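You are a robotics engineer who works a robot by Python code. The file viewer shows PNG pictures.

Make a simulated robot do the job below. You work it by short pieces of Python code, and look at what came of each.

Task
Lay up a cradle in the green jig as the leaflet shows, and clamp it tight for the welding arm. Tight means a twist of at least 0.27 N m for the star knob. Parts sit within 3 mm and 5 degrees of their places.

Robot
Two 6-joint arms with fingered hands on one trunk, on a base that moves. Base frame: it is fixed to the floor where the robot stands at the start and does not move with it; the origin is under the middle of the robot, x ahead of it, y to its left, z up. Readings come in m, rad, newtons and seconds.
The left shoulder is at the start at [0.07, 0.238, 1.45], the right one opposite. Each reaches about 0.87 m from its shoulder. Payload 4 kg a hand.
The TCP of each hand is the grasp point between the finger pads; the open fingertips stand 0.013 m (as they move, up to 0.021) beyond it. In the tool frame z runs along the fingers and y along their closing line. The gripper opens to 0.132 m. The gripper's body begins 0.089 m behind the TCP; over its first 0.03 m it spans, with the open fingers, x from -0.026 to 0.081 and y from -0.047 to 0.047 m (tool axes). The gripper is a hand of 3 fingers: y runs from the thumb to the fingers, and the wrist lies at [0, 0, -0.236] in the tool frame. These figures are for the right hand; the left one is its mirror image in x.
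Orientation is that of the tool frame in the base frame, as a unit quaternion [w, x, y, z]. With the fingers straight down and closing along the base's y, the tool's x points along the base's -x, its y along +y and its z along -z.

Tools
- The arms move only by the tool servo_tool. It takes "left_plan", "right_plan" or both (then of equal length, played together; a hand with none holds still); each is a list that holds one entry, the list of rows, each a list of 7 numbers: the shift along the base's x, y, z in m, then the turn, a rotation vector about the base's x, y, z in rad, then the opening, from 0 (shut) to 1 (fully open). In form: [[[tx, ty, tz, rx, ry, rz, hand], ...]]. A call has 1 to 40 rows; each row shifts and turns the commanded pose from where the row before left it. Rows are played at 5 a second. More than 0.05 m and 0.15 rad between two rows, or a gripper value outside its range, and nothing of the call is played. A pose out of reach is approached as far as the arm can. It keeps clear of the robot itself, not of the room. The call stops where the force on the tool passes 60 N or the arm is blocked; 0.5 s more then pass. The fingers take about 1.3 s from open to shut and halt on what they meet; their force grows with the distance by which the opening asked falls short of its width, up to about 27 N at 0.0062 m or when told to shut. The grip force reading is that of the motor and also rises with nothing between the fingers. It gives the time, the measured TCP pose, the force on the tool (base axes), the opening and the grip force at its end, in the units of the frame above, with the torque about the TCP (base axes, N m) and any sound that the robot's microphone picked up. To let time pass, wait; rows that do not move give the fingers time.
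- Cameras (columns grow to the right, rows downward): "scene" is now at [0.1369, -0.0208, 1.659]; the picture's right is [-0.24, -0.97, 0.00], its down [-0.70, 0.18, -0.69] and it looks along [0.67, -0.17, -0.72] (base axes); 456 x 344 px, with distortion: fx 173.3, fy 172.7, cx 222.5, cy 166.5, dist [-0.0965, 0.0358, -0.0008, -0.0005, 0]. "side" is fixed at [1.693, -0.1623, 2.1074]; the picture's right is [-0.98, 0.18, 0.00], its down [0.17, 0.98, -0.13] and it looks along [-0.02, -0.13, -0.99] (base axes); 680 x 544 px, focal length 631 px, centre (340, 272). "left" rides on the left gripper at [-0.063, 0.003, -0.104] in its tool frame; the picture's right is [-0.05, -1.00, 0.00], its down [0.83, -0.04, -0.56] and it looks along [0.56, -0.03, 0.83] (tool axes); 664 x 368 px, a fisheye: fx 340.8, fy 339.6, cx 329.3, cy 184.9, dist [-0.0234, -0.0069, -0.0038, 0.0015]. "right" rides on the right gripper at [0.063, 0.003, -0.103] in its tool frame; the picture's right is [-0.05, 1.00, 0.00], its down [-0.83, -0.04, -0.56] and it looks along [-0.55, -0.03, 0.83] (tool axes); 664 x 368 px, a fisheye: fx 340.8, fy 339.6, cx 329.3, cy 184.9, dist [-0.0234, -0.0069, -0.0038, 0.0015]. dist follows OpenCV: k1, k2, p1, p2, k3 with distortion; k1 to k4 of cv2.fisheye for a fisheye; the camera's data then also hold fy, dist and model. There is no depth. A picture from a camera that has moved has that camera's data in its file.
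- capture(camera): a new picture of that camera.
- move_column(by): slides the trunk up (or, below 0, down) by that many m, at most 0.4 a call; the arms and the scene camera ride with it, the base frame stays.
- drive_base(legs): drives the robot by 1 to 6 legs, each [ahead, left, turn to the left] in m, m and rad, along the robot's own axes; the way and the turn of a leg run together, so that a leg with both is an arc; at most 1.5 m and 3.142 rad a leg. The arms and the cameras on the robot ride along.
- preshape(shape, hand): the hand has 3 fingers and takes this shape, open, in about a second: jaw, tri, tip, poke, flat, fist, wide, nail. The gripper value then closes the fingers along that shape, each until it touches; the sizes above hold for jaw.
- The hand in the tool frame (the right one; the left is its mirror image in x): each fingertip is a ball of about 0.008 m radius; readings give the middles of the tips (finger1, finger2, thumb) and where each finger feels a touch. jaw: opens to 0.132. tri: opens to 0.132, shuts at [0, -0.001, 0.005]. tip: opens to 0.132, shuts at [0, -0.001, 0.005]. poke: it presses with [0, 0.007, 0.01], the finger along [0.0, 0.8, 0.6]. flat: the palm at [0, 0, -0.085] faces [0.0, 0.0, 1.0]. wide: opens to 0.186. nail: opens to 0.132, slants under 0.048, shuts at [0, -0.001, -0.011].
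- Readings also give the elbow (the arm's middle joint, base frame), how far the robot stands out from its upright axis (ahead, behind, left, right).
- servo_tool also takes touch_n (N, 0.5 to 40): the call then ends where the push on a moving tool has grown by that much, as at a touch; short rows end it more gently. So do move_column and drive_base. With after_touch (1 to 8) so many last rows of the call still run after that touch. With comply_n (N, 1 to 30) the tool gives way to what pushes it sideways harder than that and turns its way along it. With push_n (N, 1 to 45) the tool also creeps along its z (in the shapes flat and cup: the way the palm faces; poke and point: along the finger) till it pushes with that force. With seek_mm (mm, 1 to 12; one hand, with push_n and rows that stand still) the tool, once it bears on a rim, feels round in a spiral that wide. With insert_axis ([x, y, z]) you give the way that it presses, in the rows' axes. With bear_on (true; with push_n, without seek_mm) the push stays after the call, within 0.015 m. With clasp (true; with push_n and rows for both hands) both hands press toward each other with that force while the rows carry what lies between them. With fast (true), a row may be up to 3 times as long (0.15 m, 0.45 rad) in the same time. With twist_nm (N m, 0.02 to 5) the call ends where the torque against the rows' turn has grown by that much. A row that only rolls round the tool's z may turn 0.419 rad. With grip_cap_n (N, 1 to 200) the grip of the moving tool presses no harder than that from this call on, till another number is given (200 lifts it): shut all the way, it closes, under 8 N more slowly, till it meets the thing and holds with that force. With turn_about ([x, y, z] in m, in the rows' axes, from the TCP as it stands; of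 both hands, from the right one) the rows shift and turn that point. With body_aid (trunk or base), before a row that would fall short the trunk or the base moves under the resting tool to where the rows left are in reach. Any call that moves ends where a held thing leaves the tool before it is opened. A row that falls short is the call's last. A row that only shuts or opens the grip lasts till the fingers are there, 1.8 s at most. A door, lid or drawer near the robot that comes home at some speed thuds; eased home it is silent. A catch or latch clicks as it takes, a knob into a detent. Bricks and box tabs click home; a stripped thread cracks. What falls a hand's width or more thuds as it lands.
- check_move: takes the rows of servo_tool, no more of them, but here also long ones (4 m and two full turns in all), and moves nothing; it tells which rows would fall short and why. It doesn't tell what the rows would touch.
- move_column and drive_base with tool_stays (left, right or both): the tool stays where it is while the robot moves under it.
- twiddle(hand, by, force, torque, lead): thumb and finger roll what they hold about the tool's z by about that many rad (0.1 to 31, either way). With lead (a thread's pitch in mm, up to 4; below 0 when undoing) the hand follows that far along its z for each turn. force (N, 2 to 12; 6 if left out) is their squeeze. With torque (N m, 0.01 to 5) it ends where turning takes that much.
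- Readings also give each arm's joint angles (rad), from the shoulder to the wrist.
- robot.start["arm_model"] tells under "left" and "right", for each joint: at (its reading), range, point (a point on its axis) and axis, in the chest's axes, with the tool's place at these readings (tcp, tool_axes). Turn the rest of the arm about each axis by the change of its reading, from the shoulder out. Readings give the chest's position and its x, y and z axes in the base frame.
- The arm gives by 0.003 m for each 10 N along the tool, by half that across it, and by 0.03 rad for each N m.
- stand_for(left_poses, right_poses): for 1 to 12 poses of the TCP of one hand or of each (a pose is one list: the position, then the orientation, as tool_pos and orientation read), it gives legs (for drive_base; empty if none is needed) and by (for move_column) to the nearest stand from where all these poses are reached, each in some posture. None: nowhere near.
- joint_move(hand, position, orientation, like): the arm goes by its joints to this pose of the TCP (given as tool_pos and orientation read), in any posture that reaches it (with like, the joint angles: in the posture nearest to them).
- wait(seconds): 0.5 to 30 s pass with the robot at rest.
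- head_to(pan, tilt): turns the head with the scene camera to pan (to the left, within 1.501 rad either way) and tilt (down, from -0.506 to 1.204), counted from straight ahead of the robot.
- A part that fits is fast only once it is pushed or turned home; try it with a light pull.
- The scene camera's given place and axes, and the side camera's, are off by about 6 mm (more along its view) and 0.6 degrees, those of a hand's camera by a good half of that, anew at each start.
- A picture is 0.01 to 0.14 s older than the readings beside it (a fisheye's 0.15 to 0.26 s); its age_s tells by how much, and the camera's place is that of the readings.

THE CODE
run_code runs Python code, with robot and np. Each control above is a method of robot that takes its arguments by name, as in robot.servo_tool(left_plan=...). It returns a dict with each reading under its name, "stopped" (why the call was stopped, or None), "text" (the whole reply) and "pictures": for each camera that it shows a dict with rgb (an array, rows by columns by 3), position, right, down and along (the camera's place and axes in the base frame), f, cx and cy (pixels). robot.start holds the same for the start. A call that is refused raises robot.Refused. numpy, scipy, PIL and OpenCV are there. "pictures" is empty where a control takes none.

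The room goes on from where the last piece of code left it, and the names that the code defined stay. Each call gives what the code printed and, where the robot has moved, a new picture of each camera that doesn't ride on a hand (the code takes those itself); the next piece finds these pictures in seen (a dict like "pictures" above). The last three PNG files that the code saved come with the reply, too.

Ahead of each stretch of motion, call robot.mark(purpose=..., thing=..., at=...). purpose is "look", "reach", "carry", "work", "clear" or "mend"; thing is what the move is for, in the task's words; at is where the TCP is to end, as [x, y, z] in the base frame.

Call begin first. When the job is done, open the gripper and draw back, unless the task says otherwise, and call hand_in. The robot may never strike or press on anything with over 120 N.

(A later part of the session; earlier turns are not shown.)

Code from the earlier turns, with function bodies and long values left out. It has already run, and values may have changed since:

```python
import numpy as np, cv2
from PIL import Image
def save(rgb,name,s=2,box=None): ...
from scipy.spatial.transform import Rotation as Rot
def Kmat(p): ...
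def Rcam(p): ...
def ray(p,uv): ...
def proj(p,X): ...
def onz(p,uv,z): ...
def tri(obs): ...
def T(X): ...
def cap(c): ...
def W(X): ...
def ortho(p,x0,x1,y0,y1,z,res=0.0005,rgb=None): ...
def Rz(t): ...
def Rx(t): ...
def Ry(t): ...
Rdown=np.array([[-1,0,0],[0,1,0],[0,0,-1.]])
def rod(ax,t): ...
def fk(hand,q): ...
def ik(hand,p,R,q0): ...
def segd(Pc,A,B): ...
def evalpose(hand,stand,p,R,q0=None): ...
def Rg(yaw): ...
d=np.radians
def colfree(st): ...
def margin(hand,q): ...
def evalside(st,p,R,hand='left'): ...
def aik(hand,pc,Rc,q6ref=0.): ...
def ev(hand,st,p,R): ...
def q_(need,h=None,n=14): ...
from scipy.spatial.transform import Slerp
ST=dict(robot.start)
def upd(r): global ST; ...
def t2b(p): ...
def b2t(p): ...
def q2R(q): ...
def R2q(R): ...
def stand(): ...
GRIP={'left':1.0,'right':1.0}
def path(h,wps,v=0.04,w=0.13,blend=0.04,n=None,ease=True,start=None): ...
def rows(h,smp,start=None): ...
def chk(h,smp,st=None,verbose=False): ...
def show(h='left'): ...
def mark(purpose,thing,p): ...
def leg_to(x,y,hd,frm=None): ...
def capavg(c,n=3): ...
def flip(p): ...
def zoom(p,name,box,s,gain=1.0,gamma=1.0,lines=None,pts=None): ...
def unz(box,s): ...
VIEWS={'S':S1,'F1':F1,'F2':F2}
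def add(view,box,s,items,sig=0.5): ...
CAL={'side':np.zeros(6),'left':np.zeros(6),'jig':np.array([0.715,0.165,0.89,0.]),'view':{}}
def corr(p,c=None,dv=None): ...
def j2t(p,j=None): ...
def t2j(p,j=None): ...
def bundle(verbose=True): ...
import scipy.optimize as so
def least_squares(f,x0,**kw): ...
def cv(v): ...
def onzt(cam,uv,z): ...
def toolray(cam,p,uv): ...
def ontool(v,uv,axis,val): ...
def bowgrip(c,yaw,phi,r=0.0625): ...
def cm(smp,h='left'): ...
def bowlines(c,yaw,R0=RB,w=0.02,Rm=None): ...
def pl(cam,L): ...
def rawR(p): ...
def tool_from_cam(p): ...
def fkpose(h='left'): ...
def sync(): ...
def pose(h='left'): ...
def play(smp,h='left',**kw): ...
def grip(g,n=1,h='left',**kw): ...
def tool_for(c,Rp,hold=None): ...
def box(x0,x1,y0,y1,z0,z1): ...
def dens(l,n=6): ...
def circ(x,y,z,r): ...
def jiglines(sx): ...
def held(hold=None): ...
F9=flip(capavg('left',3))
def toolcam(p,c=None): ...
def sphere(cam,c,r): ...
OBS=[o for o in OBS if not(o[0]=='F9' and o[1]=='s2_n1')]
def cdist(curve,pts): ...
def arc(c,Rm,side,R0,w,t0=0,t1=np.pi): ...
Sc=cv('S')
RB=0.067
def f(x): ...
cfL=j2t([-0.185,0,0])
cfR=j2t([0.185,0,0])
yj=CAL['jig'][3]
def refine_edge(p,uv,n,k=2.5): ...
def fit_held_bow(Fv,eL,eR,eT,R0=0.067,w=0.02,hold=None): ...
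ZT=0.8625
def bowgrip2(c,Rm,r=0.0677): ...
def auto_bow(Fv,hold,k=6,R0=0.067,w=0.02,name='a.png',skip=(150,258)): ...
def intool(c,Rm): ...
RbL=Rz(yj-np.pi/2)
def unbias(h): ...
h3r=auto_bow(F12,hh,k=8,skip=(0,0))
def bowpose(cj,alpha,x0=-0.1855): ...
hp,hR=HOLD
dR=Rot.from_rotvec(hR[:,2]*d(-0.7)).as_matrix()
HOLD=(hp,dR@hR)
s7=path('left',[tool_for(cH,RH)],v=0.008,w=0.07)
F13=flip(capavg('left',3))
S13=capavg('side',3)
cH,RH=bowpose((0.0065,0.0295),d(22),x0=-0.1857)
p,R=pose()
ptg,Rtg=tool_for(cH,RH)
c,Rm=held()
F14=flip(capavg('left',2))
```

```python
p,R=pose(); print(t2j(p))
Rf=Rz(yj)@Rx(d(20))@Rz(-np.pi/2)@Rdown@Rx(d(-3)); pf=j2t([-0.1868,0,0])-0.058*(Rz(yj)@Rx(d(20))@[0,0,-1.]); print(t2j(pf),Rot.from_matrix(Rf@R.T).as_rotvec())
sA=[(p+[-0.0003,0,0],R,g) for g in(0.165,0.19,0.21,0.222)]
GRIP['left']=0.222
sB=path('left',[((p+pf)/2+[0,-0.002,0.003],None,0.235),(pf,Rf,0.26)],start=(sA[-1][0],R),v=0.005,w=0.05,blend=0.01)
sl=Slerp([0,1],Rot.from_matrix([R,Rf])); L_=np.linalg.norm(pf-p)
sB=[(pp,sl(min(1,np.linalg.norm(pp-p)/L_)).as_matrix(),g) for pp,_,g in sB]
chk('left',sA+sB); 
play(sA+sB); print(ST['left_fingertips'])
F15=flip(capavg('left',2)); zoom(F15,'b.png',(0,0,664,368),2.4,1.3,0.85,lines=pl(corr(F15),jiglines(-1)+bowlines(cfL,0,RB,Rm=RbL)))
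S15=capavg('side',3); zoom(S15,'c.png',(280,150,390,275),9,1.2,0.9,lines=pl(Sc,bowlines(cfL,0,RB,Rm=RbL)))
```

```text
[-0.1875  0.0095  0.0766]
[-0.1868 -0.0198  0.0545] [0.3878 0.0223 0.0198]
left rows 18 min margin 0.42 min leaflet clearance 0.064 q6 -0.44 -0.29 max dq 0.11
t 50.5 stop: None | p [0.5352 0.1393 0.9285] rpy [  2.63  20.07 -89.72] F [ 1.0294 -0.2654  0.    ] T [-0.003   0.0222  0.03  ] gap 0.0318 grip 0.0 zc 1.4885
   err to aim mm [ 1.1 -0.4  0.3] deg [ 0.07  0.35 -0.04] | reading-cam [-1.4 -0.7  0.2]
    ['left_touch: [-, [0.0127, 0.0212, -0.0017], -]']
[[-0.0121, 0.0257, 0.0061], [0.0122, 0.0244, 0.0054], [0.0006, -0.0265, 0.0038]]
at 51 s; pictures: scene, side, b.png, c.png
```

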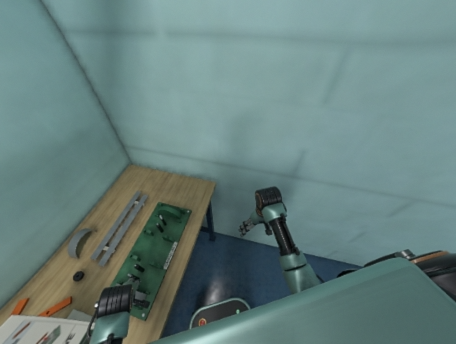

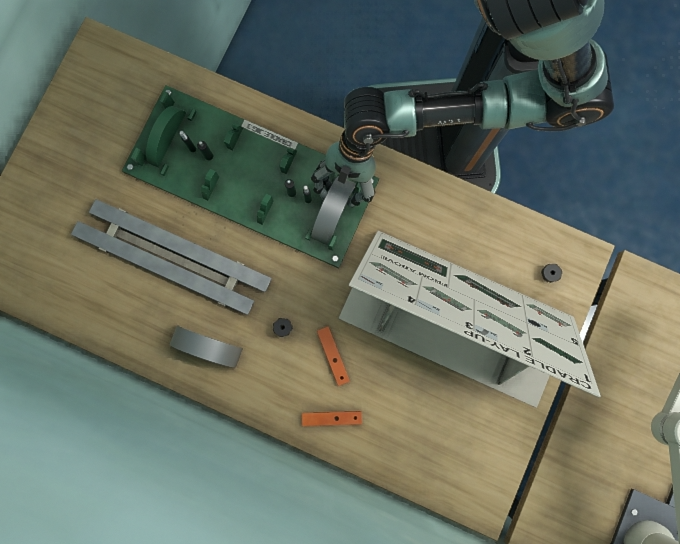

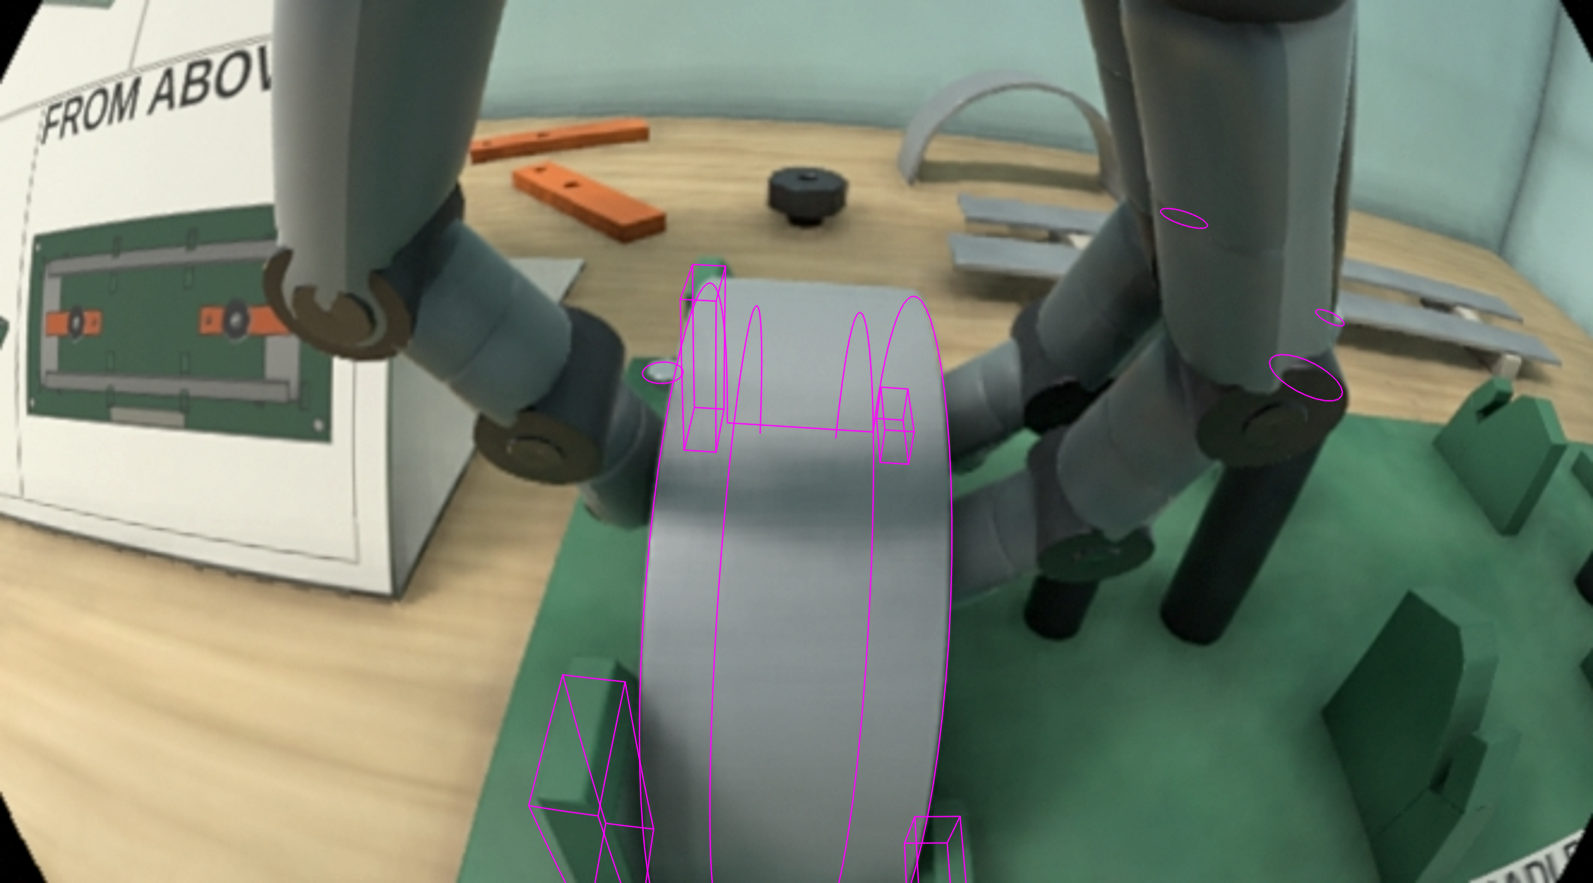

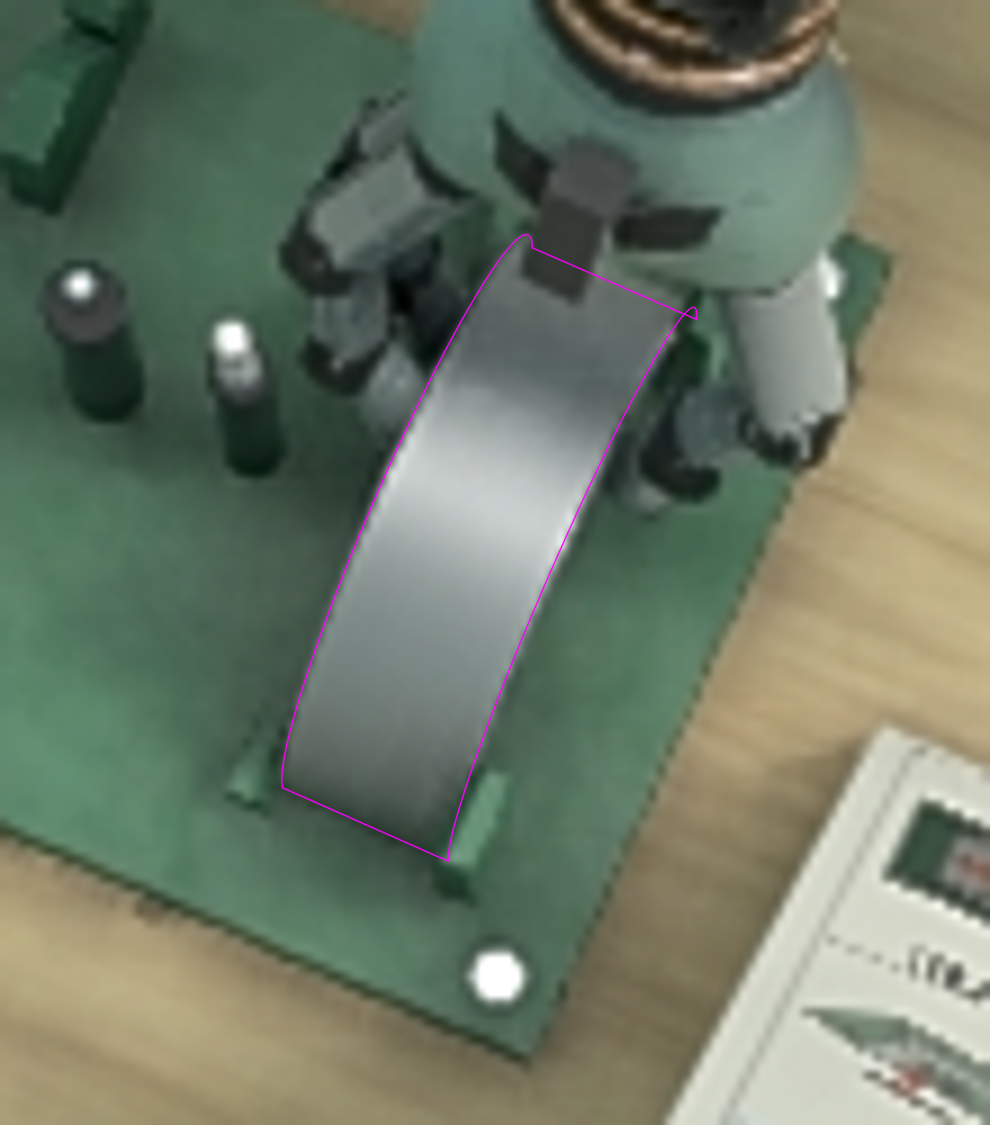

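```python
Sc=cv('S'); u=unz((60,190),3.4)
B2=onzt(Sc,[u(398,461),u(373,528),u(621,539),u(593,604)],ZT+0.001); cb2=B2.mean(0); cb2[2]=ZT
dd=(B2[0]+B2[1]-B2[2]-B2[3]); yb2=np.arctan2(dd[1],dd[0]); print(cb2,np.degrees(yb2))
def lean(c,yaw,phi,r): R=Rg(yaw)@Ry(phi); return np.array(c)-r*R[:,2],R
RF=Rx(d(-52))@Rdown
T3={'bow2':[lean(cb2+[0,0,z],yb2,d(-17),0.067) for z in(0,0.06)],
 'fR':[lean(cfR+[0,0,z],yj-np.pi/2,d(ph),0.06) for z,ph in((0,-17),(0.075,-17),(0.02,3))],
 'bars':[((0.783,0.35,0.878),Rdown),((0.795,0.405,0.878),Rdown),((0.79,0.35,0.96),Rdown),((0.72,0.22,0.915),RF),((0.72,0.23,0.96),RF)],
 'strap1':[((0.417,0.42,z),Rdown) for z in(0.874,0.905)],'strap2':[((0.37,0.53,z),Rdown) for z in(0.874,0.91)],
 'knob2':[((0.53,0.411,z),Rdown) for z in(0.88,0.92)],'sL':[((0.58,0.16,z),Rdown) for z in(0.945,1.0)],'sR':[((0.86,0.162,z),Rdown) for z in(0.945,1.0)]}
def score(st,ps):
    rr=[ev('left',st,p,R) for p,R in ps]
    if any(r is None for r in rr): return -1
    return min(min(r[0]/0.1,r[1]/0.03,(r[2][1]+0.16)/0.08) for r in rr)
def search(keys,xs=np.arange(0.36,0.72,0.02),ys=np.arange(-0.3,-0.15,0.02),hs=range(10,42,3),n=8):
    out=[]
    for x in xs:
      for y in ys:
        for hd in hs:
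            st=(x,y,d(hd),1.489)
            if not colfree(st): continue
            val={k:score(st,T3[k]) for k in keys}; k=min(val,key=val.get)
            out.append((-round(float(val[k]),2),round(float(x),2),round(float(y),2),hd,k))
    out.sort(); print(keys,out[:n])
search(['bow2','fR','bars']); search(['strap1','strap2','sL','sR']); search(['strap1','strap2','sL','sR','knob2'])
```

```text
[0.652  0.507  0.8625] 5.7652765665360155
['bow2', 'fR', 'bars'] [(-2.49, 0.6, -0.28, 13, 'bow2'), (-2.4, 0.56, -0.28, 10, 'bow2'), (-2.38, 0.58, -0.28, 13, 'bars'), (-2.37, 0.54, -0.26, 13, 'bars'), (-2.37, 0.68, -0.26, 22, 'fR'), (-2.35, 0.5, -0.26, 10, 'bars'), (-2.34, 0.62, -0.28, 16, 'bars'), (-2.23, 0.46, -0.24, 10, 'bars')]
['strap1', 'strap2', 'sL', 'sR'] [(-1.82, 0.38, -0.2, 13, 'strap1'), (-1.74, 0.36, -0.22, 10, 'strap1'), (-1.74, 0.36, -0.2, 13, 'strap1'), (-1.71, 0.4, -0.22, 13, 'strap1'), (-1.7, 0.36, -0.2, 10, 'strap1'), (-1.66, 0.44, -0.22, 16, 'strap1'), (-1.64, 0.38, -0.22, 13, 'strap1'), (-1.6, 0.42, -0.22, 16, 'strap1')]
['strap1', 'strap2', 'sL', 'sR', 'knob2'] [(-1.11, 0.38, -0.22, 10, 'knob2'), (-1.1, 0.4, -0.2, 13, 'knob2'), (-1.06, 0.36, -0.2, 10, 'knob2'), (-1.06, 0.42, -0.22, 13, 'strap1'), (-1.01, 0.38, -0.18, 13, 'knob2'), (-0.98, 0.48, -0.22, 19, 'knob2'), (-0.95, 0.44, -0.22, 16, 'knob2'), (-0.93, 0.42, -0.18, 16, 'sR')]
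at 51 s; pictures: none, as the robot has not moved
```

```python
p,R=pose()
mark('clear','first bow',(0.57,0.19,1.03))
s8=[(p,R,0.33),(p,R,0.40),(p-0.002*R[:,2],R,0.40)]
GRIP['left']=0.40
s8+=path('left',[(p-0.04*R[:,2],R,0.40),((0.57,0.19,1.025),Rg(d(-50)),0.45)],start=s8[-1][:2],v=0.02,w=0.12,blend=0.02)
chk('left',s8); cm(s8); play(s8)
F16=flip(capavg('left',3)); S16=capavg('side',3)
zoom(F16,'a.png',(0,0,664,368),2.4,1.2,0.9,lines=pl(corr(F16),bowlines(cfL,0,RB,Rm=RbL)))
mark('reach','second bow',(0.63,0.505,0.927))
r=upd(robot.drive_base(legs=[leg_to(0.58,-0.27,d(16))])); sync(); print(stand(),ST['stopped']); show()
F17=flip(capavg('left',3)); S17=capavg('side',3)
zoom(F17,'b.png',(0,0,664,368),2.4,1.2,0.9); zoom(S17,'c.png',(280,150,390,275),9,1.2,0.9,lines=pl(Sc,bowlines(cfL,0,RB,Rm=RbL)))
```

```text
left rows 14 min margin 0.22 min leaflet clearance 0.098 q6 -0.49 0.47 max dq 0.15
every row is in reach
t 54.7 stop: None | p [0.5677 0.1905 1.0246] rpy [  0.03   0.24 -49.79] F [ 0.0952 -1.0252 -0.4   ] T [ 0.0361  0.0004 -0.01  ] gap 0.058 grip 0.1 zc 1.4891
   err to aim mm [-2.3  0.5 -0.4] deg [0.2  0.13 0.21] | reading-cam [-0.8 -2.1 -0.3]
(np.float64(0.5790378803754554), np.float64(-0.2720825010376575), np.float64(0.2786756024965055), 1.4887) None
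t 56.6 stop: None | p [0.8056 0.1481 1.0239] rpy [ -0.03   0.27 -63.27] F [ 0.0733 -1.5247 -0.2   ] T [-0.0109 -0.0195  0.01  ] gap 0.058 grip 0.0 zc 1.4887
at 57 s; pictures: scene, side, a.png, b.png, c.png
```

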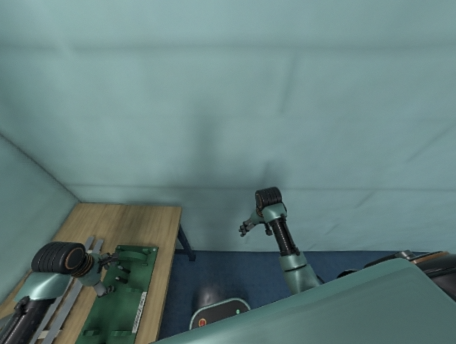

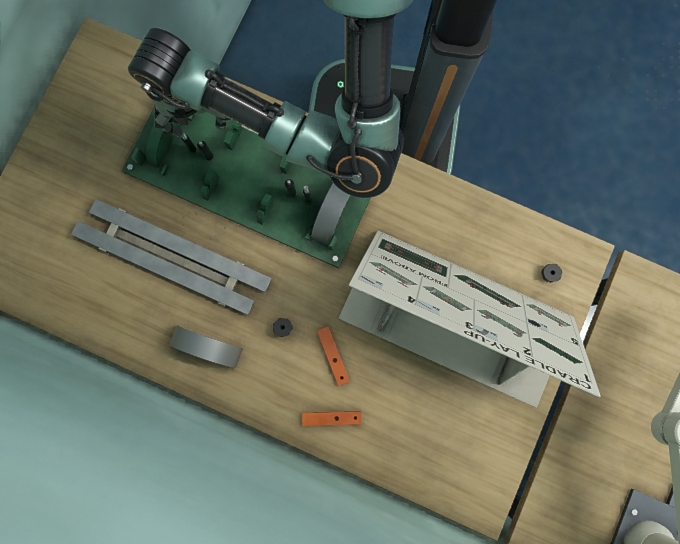

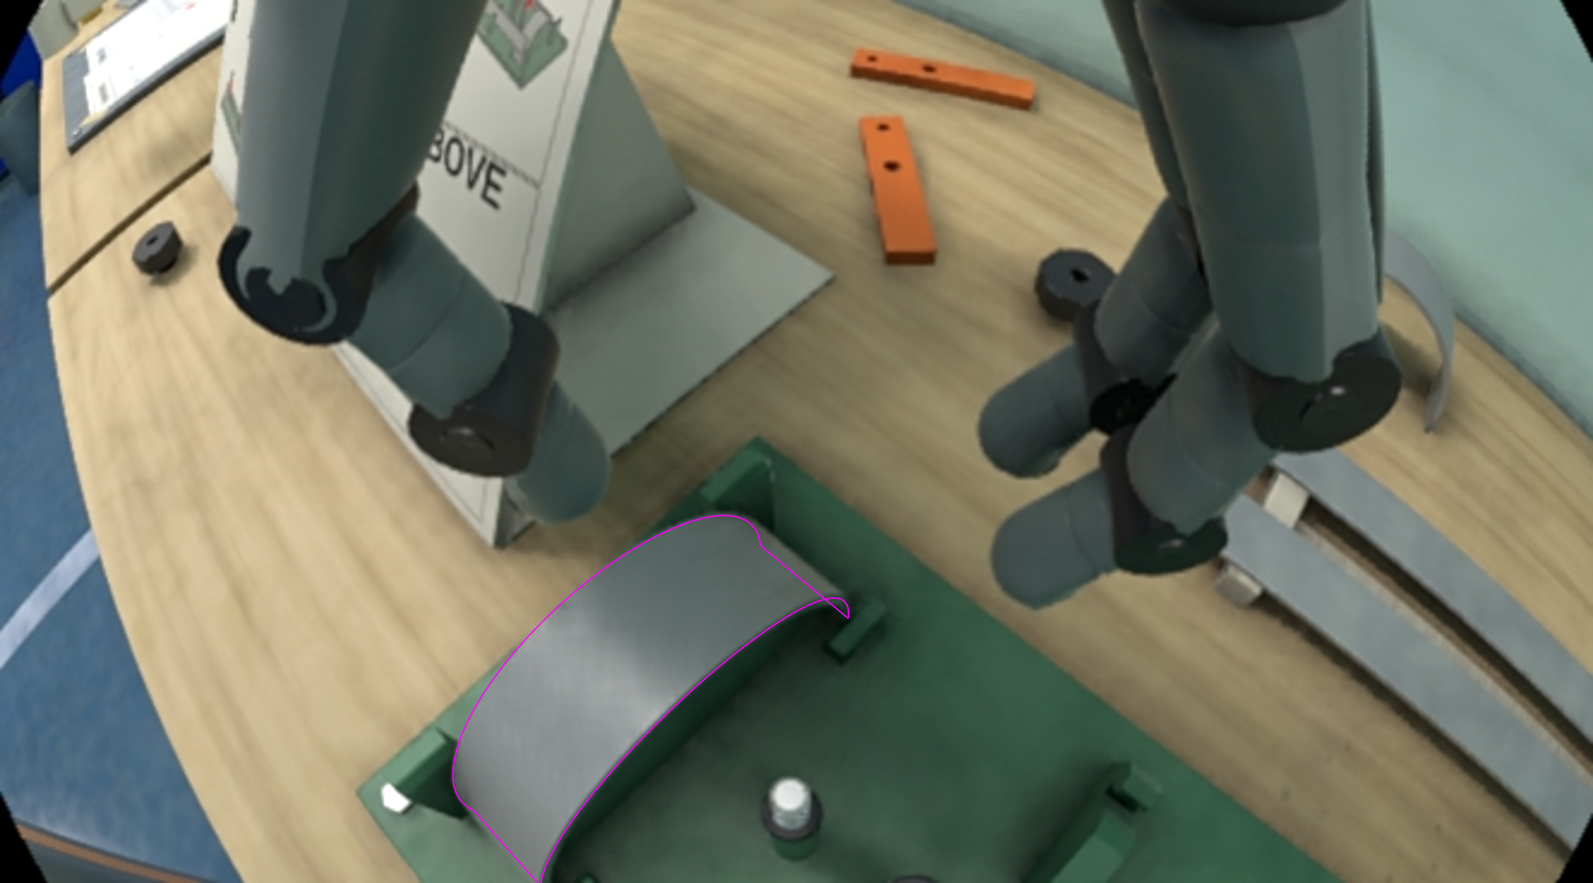

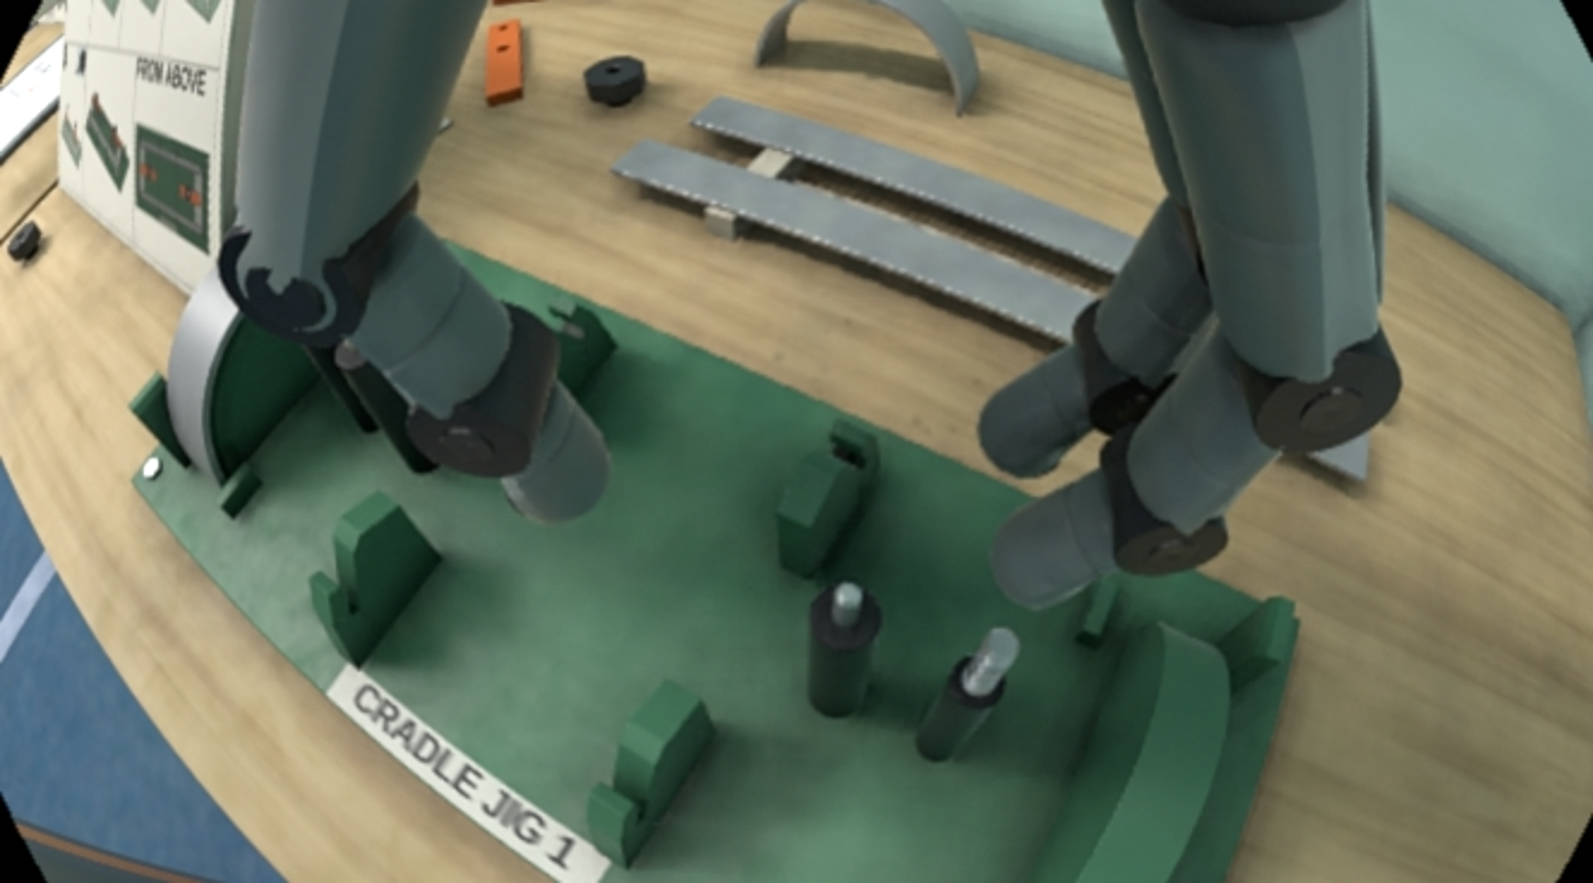

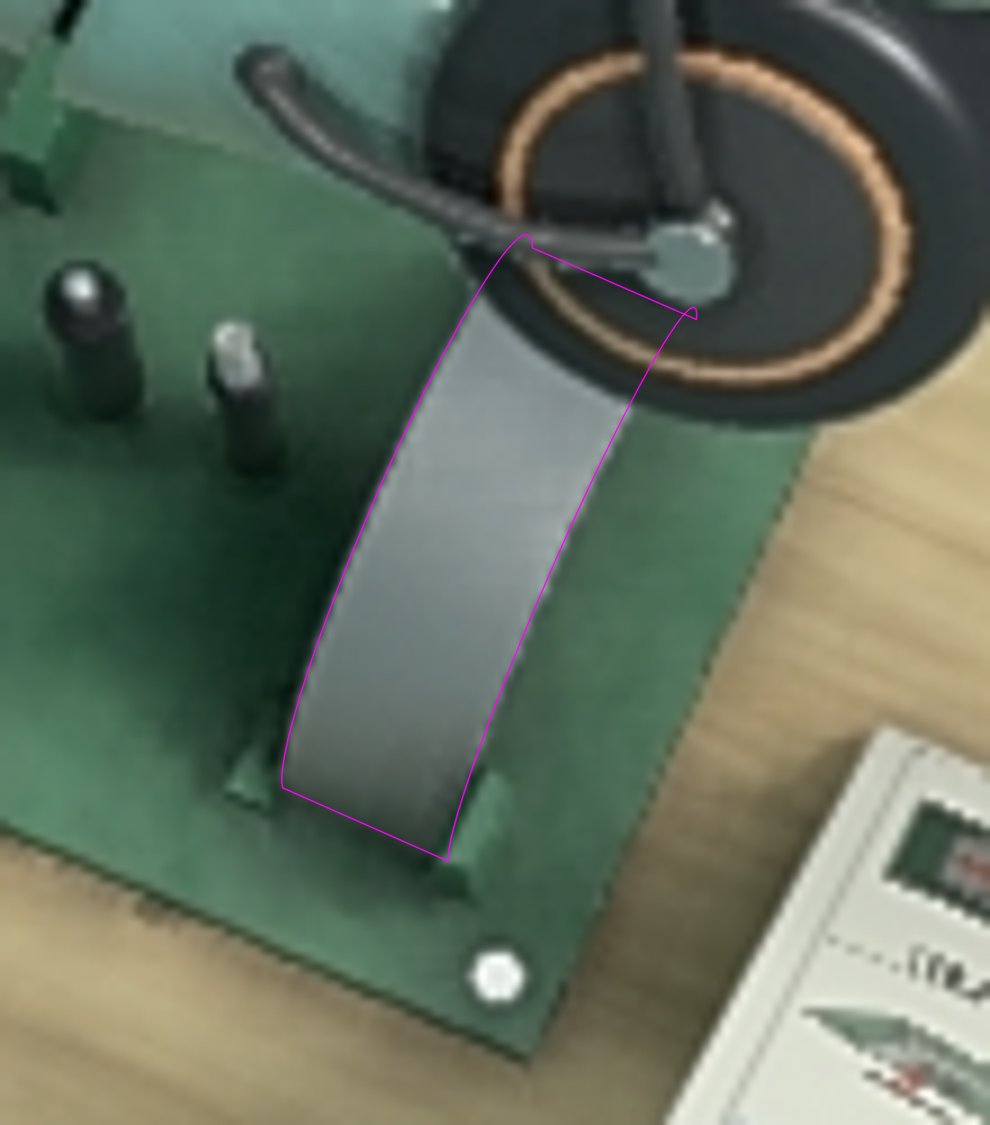

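```python
VIEWS['F16']=F16; VIEWS['F17']=F17; VIEWS['F15']=F15
def sideview(cam,p,xj,y0,y1,z0,z1,res=0.0001,gain=2.0):
    ys=np.arange(y0,y1,res); zs=np.arange(z1,z0,-res); G=np.stack(np.meshgrid(ys,zs),-1).reshape(-1,2)
    uv=proj(cam,t2b(j2t(np.c_[np.full(len(G),xj),G]))).reshape(len(zs),len(ys),2).astype(np.float32)
    im=cv2.remap(p['rgb'],uv[...,0],uv[...,1],cv2.INTER_CUBIC); im=(np.clip(im/255*gain,0,1)**0.8*255).astype(np.uint8)
    for y in np.arange(np.ceil(y0*100)/100,y1,0.01):
        for z in np.arange(0,z1,0.01): cv2.drawMarker(im,(int((y-y0)/res),int((z1-z)/res)),(255,0,0),cv2.MARKER_CROSS,5,1)
    t=np.linspace(0,np.pi,200); cv2.polylines(im,[np.c_[(0.067*np.cos(t)-y0)/res,(z1-0.067*np.sin(t))/res].astype(np.int32)],False,(255,0,255),1)
    return im
add('F17',(0,0),2.4,[('corner',-1,-1,132,481),('bolt',-1,-1,152,468),('pin',1,0,848,596),('sh',1,0,846,615),('stud',1,0,1003,643),('corner',1,1,1301,620),('k2',616,67),('s1_h',503,48),('s1_p',504,29),('A_fl',611,170),('A_rl',644,140),('B_fl',690,122),('B_rl',722,96),('A_fr',1366,480),('rbi',-1,-1,441,558),('b2_fr',961,115)],0.7)
add('F16',(0,0),2.4,[('corner',-1,-1,357,794),('stud',-1,0,790,795),('s1_h',892,165),('s1_p',883,127),('s2_h',930,69),('s2_p',872,59),('k2',1079,275),('stand_r',836,276),('k1',151,241),('b2_fr',1432,433),('corner',-1,1,758,436)],0.7)
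add('S',(0,0),1,[('k1',552.5,272.5)],0.6)
OBS=[o for o in OBS if not(o[0]=='F17' and o[1]=='corner' and o[2]==1) and not (o[0]=='F16' and o[1]=='b2_fr')]
bundle()
Image.fromarray(sideview(cv('F17'),F17,-0.0545,-0.095,-0.02,-0.005,0.06)).save('a.png')
Image.fromarray(np.hstack([sideview(cv('F9'),F9,0.0545,0.02,0.095,-0.005,0.06),sideview(corr(F15),F15,0.0545,0.02,0.095,-0.005,0.06)])).save('b.png')
zoom(F17,'c.png',(115,190,315,368),7,1.8,0.8)
```

```text
S rms 0.28 []
F1 rms 0.43 [('rbi', 1, 1, [-1.4, 0.2])]
F2 rms 0.36 []
F3 rms 0.36 [('s2_n1', None, None, [-1.5, 0.1])]
F4 rms 0.11 []
F9 rms 0.37 []
F16 rms 0.33 []
F17 rms 0.45 []
side [-0.0021 -0.0023 -0.0075 -0.0006  0.0014  0.007 ] 
left [-0.0006 -0.0001  0.0009  0.0015  0.0016  0.0057] +- [0.0006 0.0006 0.0009 0.0011 0.0017 0.0013] 
jig [0.7198 0.1605 0.8739 0.0071] +- [0.0006 0.0007 0.001  0.0015]
at 57 s; pictures: a.png, b.png, c.png
```

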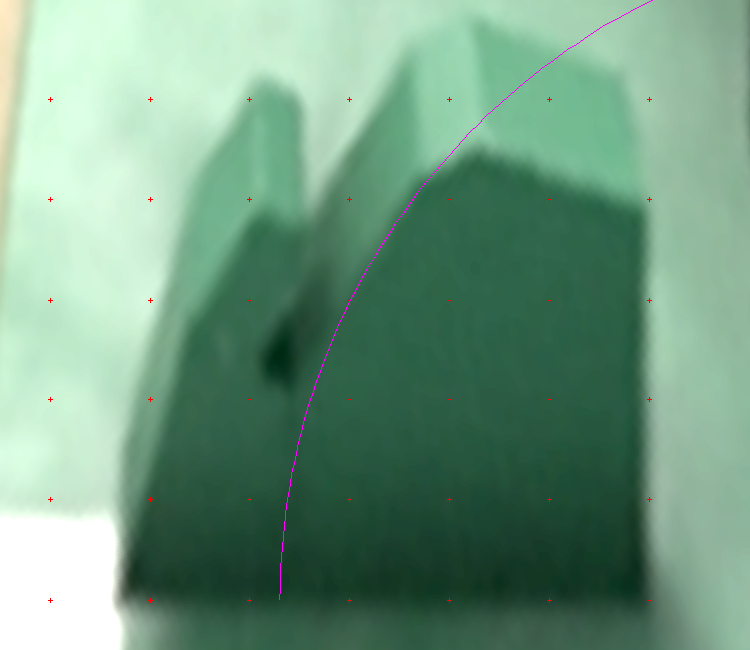

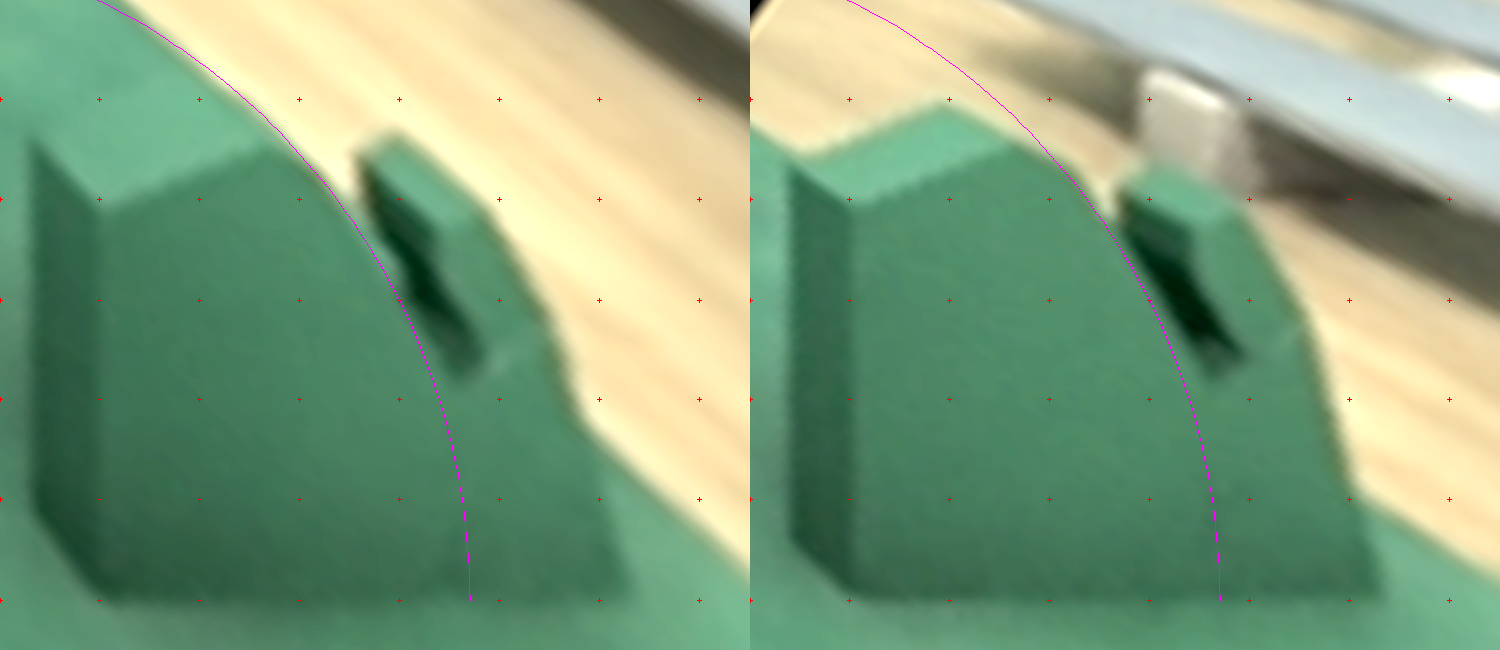

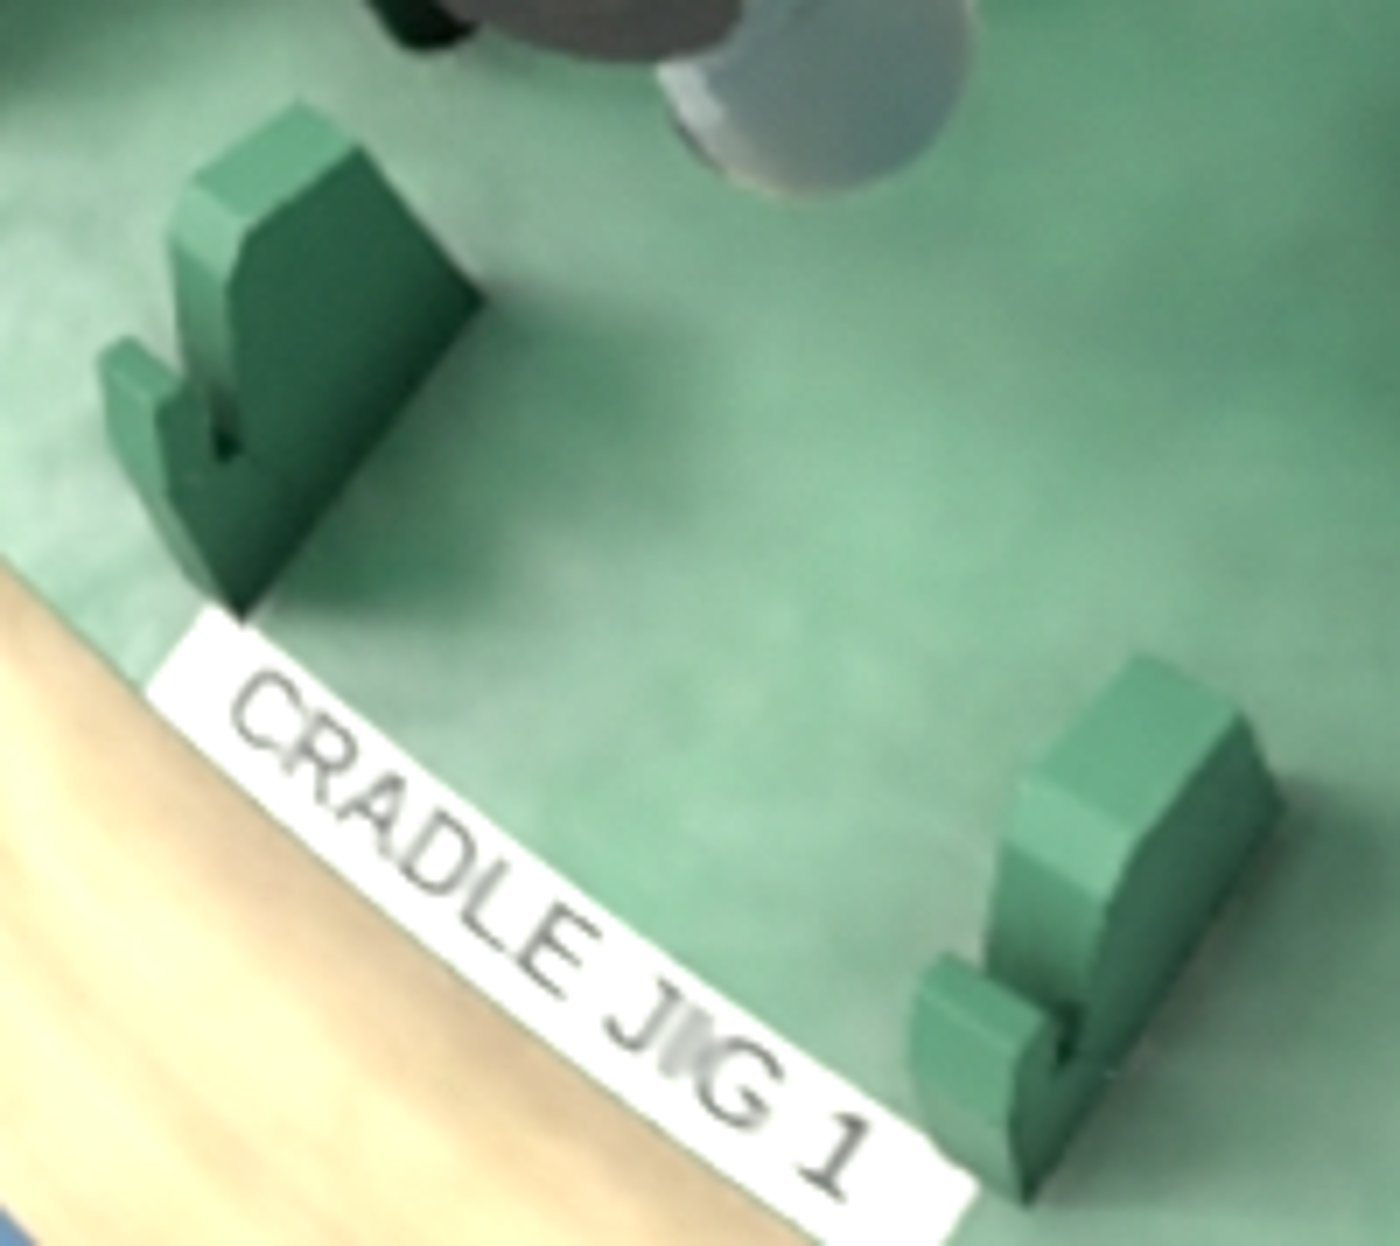

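```python
cfL=j2t([-0.185,0,0]); cfR=j2t([0.185,0,0]); yj=CAL['jig'][3]; Sc=cv('S')
r=upd(robot.preshape(shape='nail',hand='left')); GRIP['left']=1.0; sync(); show(); print(ST['left_fingertips'])
s9=path('left',[((0.76,0.36,1.0),Rg(d(-20)),0.5),((0.70,0.47,0.985),Rg(d(0))@Ry(d(-8)),0.36)])
chk('left',s9); cm(s9); play(s9); print(ST['left_fingertips'])
F18=flip(capavg('left',3)); zoom(F18,'a.png',(0,0,664,368),2.4,1.3,0.85)
```

```text
t 57.5 stop: None | p [0.805  0.1494 1.0238] rpy [  0.04   0.17 -63.28] F [-0.1651 -0.1129 -0.1   ] T [0.0191 0.0252 0.    ] gap 0.131 grip 0.1 zc 1.4874
[[-0.0118, 0.0722, 0.0063], [0.0123, 0.0729, 0.006], [0.0001, -0.074, 0.0049]]
left rows 11 min margin 0.30 min leaflet clearance 0.107 q6 0.56 0.95 max dq 0.14
every row is in reach
t 60.8 stop: None | p [0.704  0.4687 0.983 ] rpy [-0.11 -7.99  0.09] F [ 0.1171 -0.5256 -0.9   ] T [-0.0334  0.0135 -0.04  ] gap 0.0487 grip 0.1 zc 1.4893
   err to aim mm [ 4.  -1.3 -2. ] deg [-0.11  0.01  0.07] | reading-cam [-0.6 -0.6 -1.2]
[[-0.0118, 0.0323, -0.0111], [0.0125, 0.0312, -0.0106], [-0.0002, -0.033, -0.0115]]
at 61 s; pictures: scene, side, a.png
```

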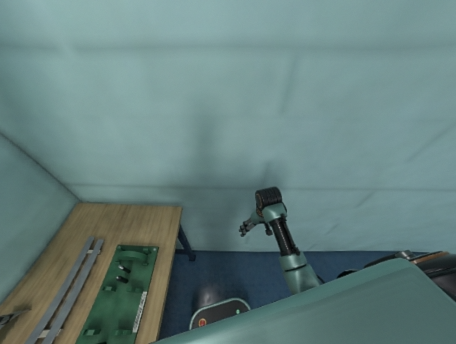

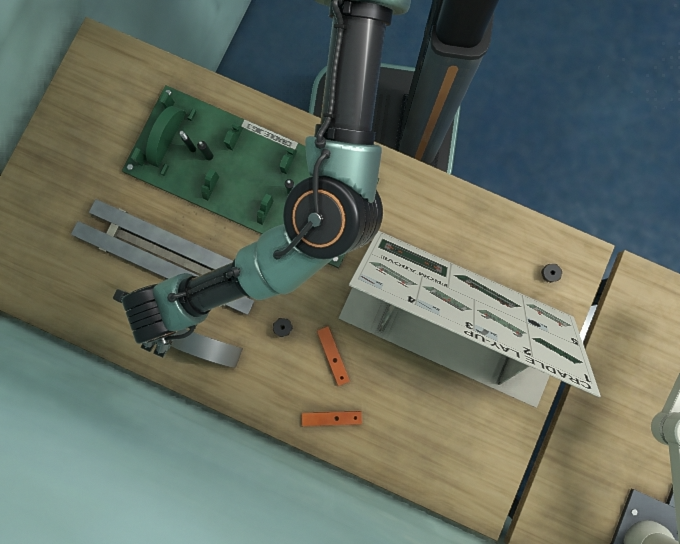

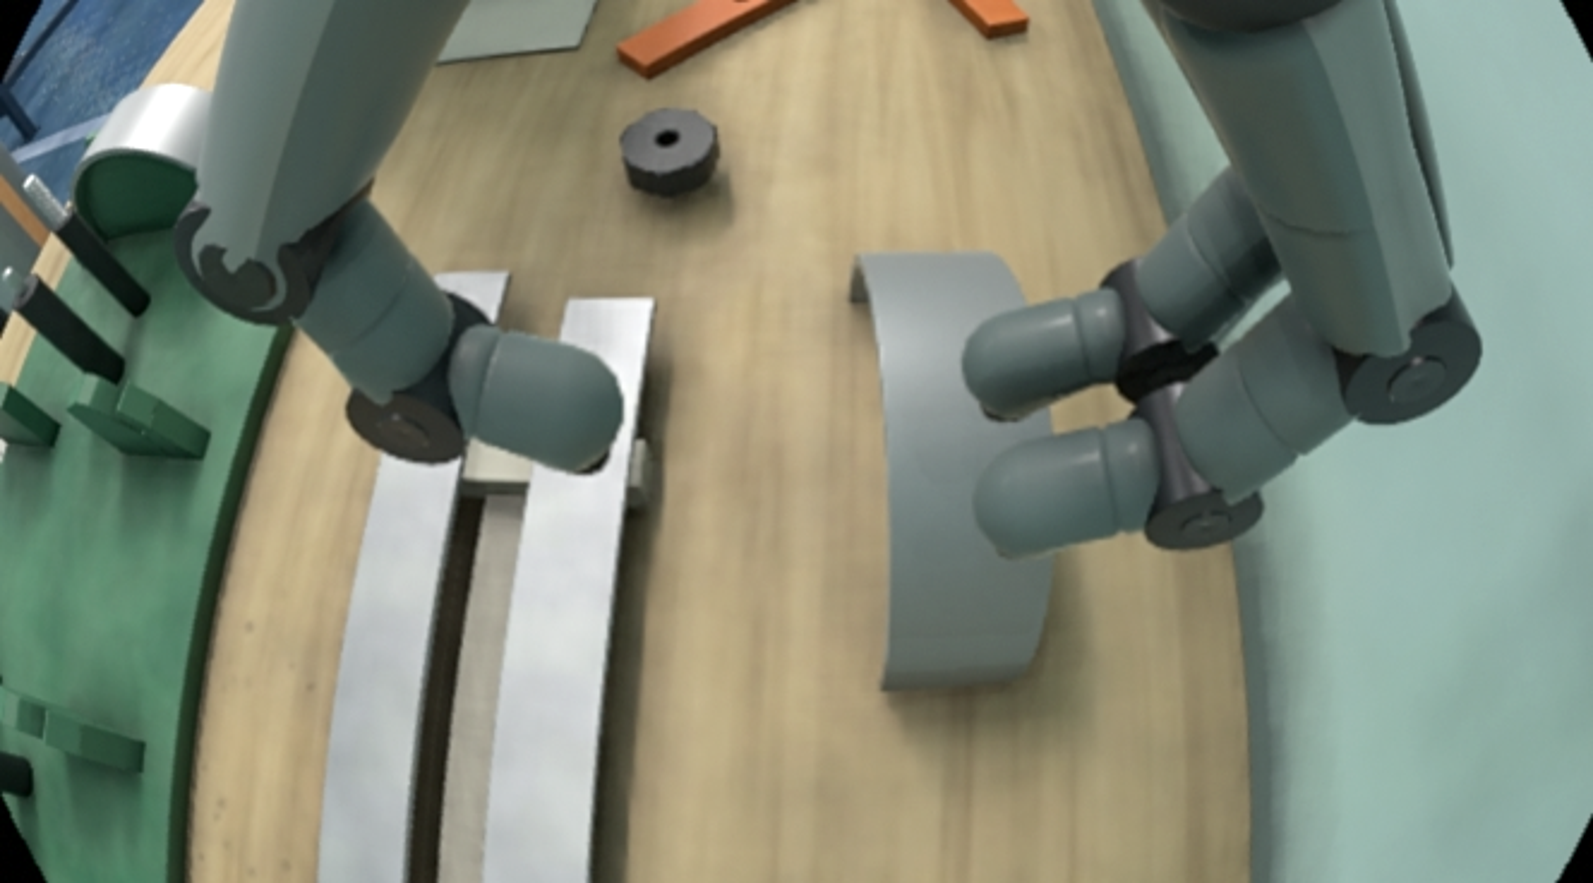

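```python
zoom(F18,'b.png',(130,100,560,250),3.6,1.5,0.8,lines=[sphere(toolcam(F18),c,0.008) for c in ST['left_fingertips']])
B2=onzt(Sc,[u(398,461),u(373,528),u(621,539),u(593,604)],ZT+0.001); cb2=B2.mean(0); cb2[2]=ZT
dd=(B2[0]+B2[1]-B2[2]-B2[3]); yb2=np.arctan2(dd[1],dd[0]); print(cb2,np.degrees(yb2))
PH2=d(-17); pg,Rgp=lean(cb2,yb2,PH2,0.0592); pre=pg-0.02*Rgp[:,2]
s10=path('left',[(pre+[0.012,-0.002,0.014],Rgp,0.36),(pre,Rgp,0.36)],v=0.02,blend=0.015); chk('left',s10); play(s10)
def auto_bow(Fv,hold,k=6,R0=0.067,w=0.02,name='a.png',skip=(0,0),tr=(0.3,2.6),top=True):
    tc=toolcam(Fv); hp,hR=hold
    for kk in(k,2.5):
        E=[]
        for sd in(-1,1):
            cu3=arc(hp,hR,sd,R0,w,0.02,np.pi-0.02); cu=proj(tc,cu3); nr=cu3-hp-sd*w*hR[:,1]; vis=((tc['position']-cu3)*nr).sum(1)/np.linalg.norm(tc['position']-cu3,axis=1)/R0>0.25
            sel=[q for q,v_ in zip(cu,vis) if v_ and 3<q[1]<362 and not(skip[0]<q[1]<skip[1])]
            E.append(np.array([refine_edge(Fv,q,(1,0),kk) for q in sel]))
        def tops(c,Rm,sds): return np.array([(lambda a_:a_[np.argmin(a_[:,1])])(proj(tc,arc(c,Rm,sd,R0,w,1.2,3.1))) for sd in sds])
        eT=np.array([refine_edge(Fv,q,(0,1),kk) for q in tops(hp,hR,(-0.5,0,0.5))])
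        def f(x):
            c=hp+x[:3]; Rm=Rot.from_rotvec([x[3],0,x[4]]).as_matrix()@hR
            r=[cdist(proj(tc,arc(c,Rm,sd,R0,w,0,np.pi)),E[i]) for i,sd in enumerate((-1,1))]
            return np.concatenate(r+[cdist(tops(c,Rm,(-1,1)),eT)*(1 if top else 0),x[3:5]/0.05,x[:3]/0.01])
        s=so.least_squares(f,np.zeros(5),x_scale=[.001]*3+[.01]*2,loss='soft_l1',f_scale=0.5); x=s.x
        hp=hp+x[:3]; hR=Rot.from_rotvec([x[3],0,x[4]]).as_matrix()@hR
    print('centre in tool',hp,'axis',hR[:,1],'surface z %.4f'%(hp[2]-np.sqrt(R0**2-hp[0]**2)),'rms',np.sqrt((s.fun**2).mean()).round(2))
    zoom(Fv,name,(130,70,530,368),3.8,1.2,0.9,lines=[proj(tc,l) for l in bowlines(hp,0,R0,Rm=hR)],pts=np.concatenate(E+[eT]))
    return hp,hR
F19=flip(capavg('left',3)); h0=intool(cb2,Rz(yb2)); print(h0[0],h0[1][:,1]); h1=auto_bow(F19,h0)
```

```text
[0.6516 0.506  0.8625] 5.713937856656498
left rows 7 min margin 0.46 min leaflet clearance 0.105 q6 0.31 0.75 max dq 0.11
t 62.7 stop: None | p [0.6258 0.5027 0.9412] rpy [  0.22 -16.75   5.63] F [-0.604  -0.5341  0.4   ] T [-0.0052 -0.0278  0.03  ] gap 0.0487 grip 0.0 zc 1.4893
   err to aim mm [-2.7 -1.   3. ] deg [ 0.18  0.26 -0.03] | reading-cam [-1.   0.4 -0.1]
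[-0.0021  0.0004  0.0829] [0.0015 1.     0.0033]
centre in tool [ 0.0007 -0.0011  0.0857] axis [-0.0038  0.9999  0.0107] surface z 0.0187 rms 0.46
at 63 s; pictures: scene, side, b.png, a.png
```

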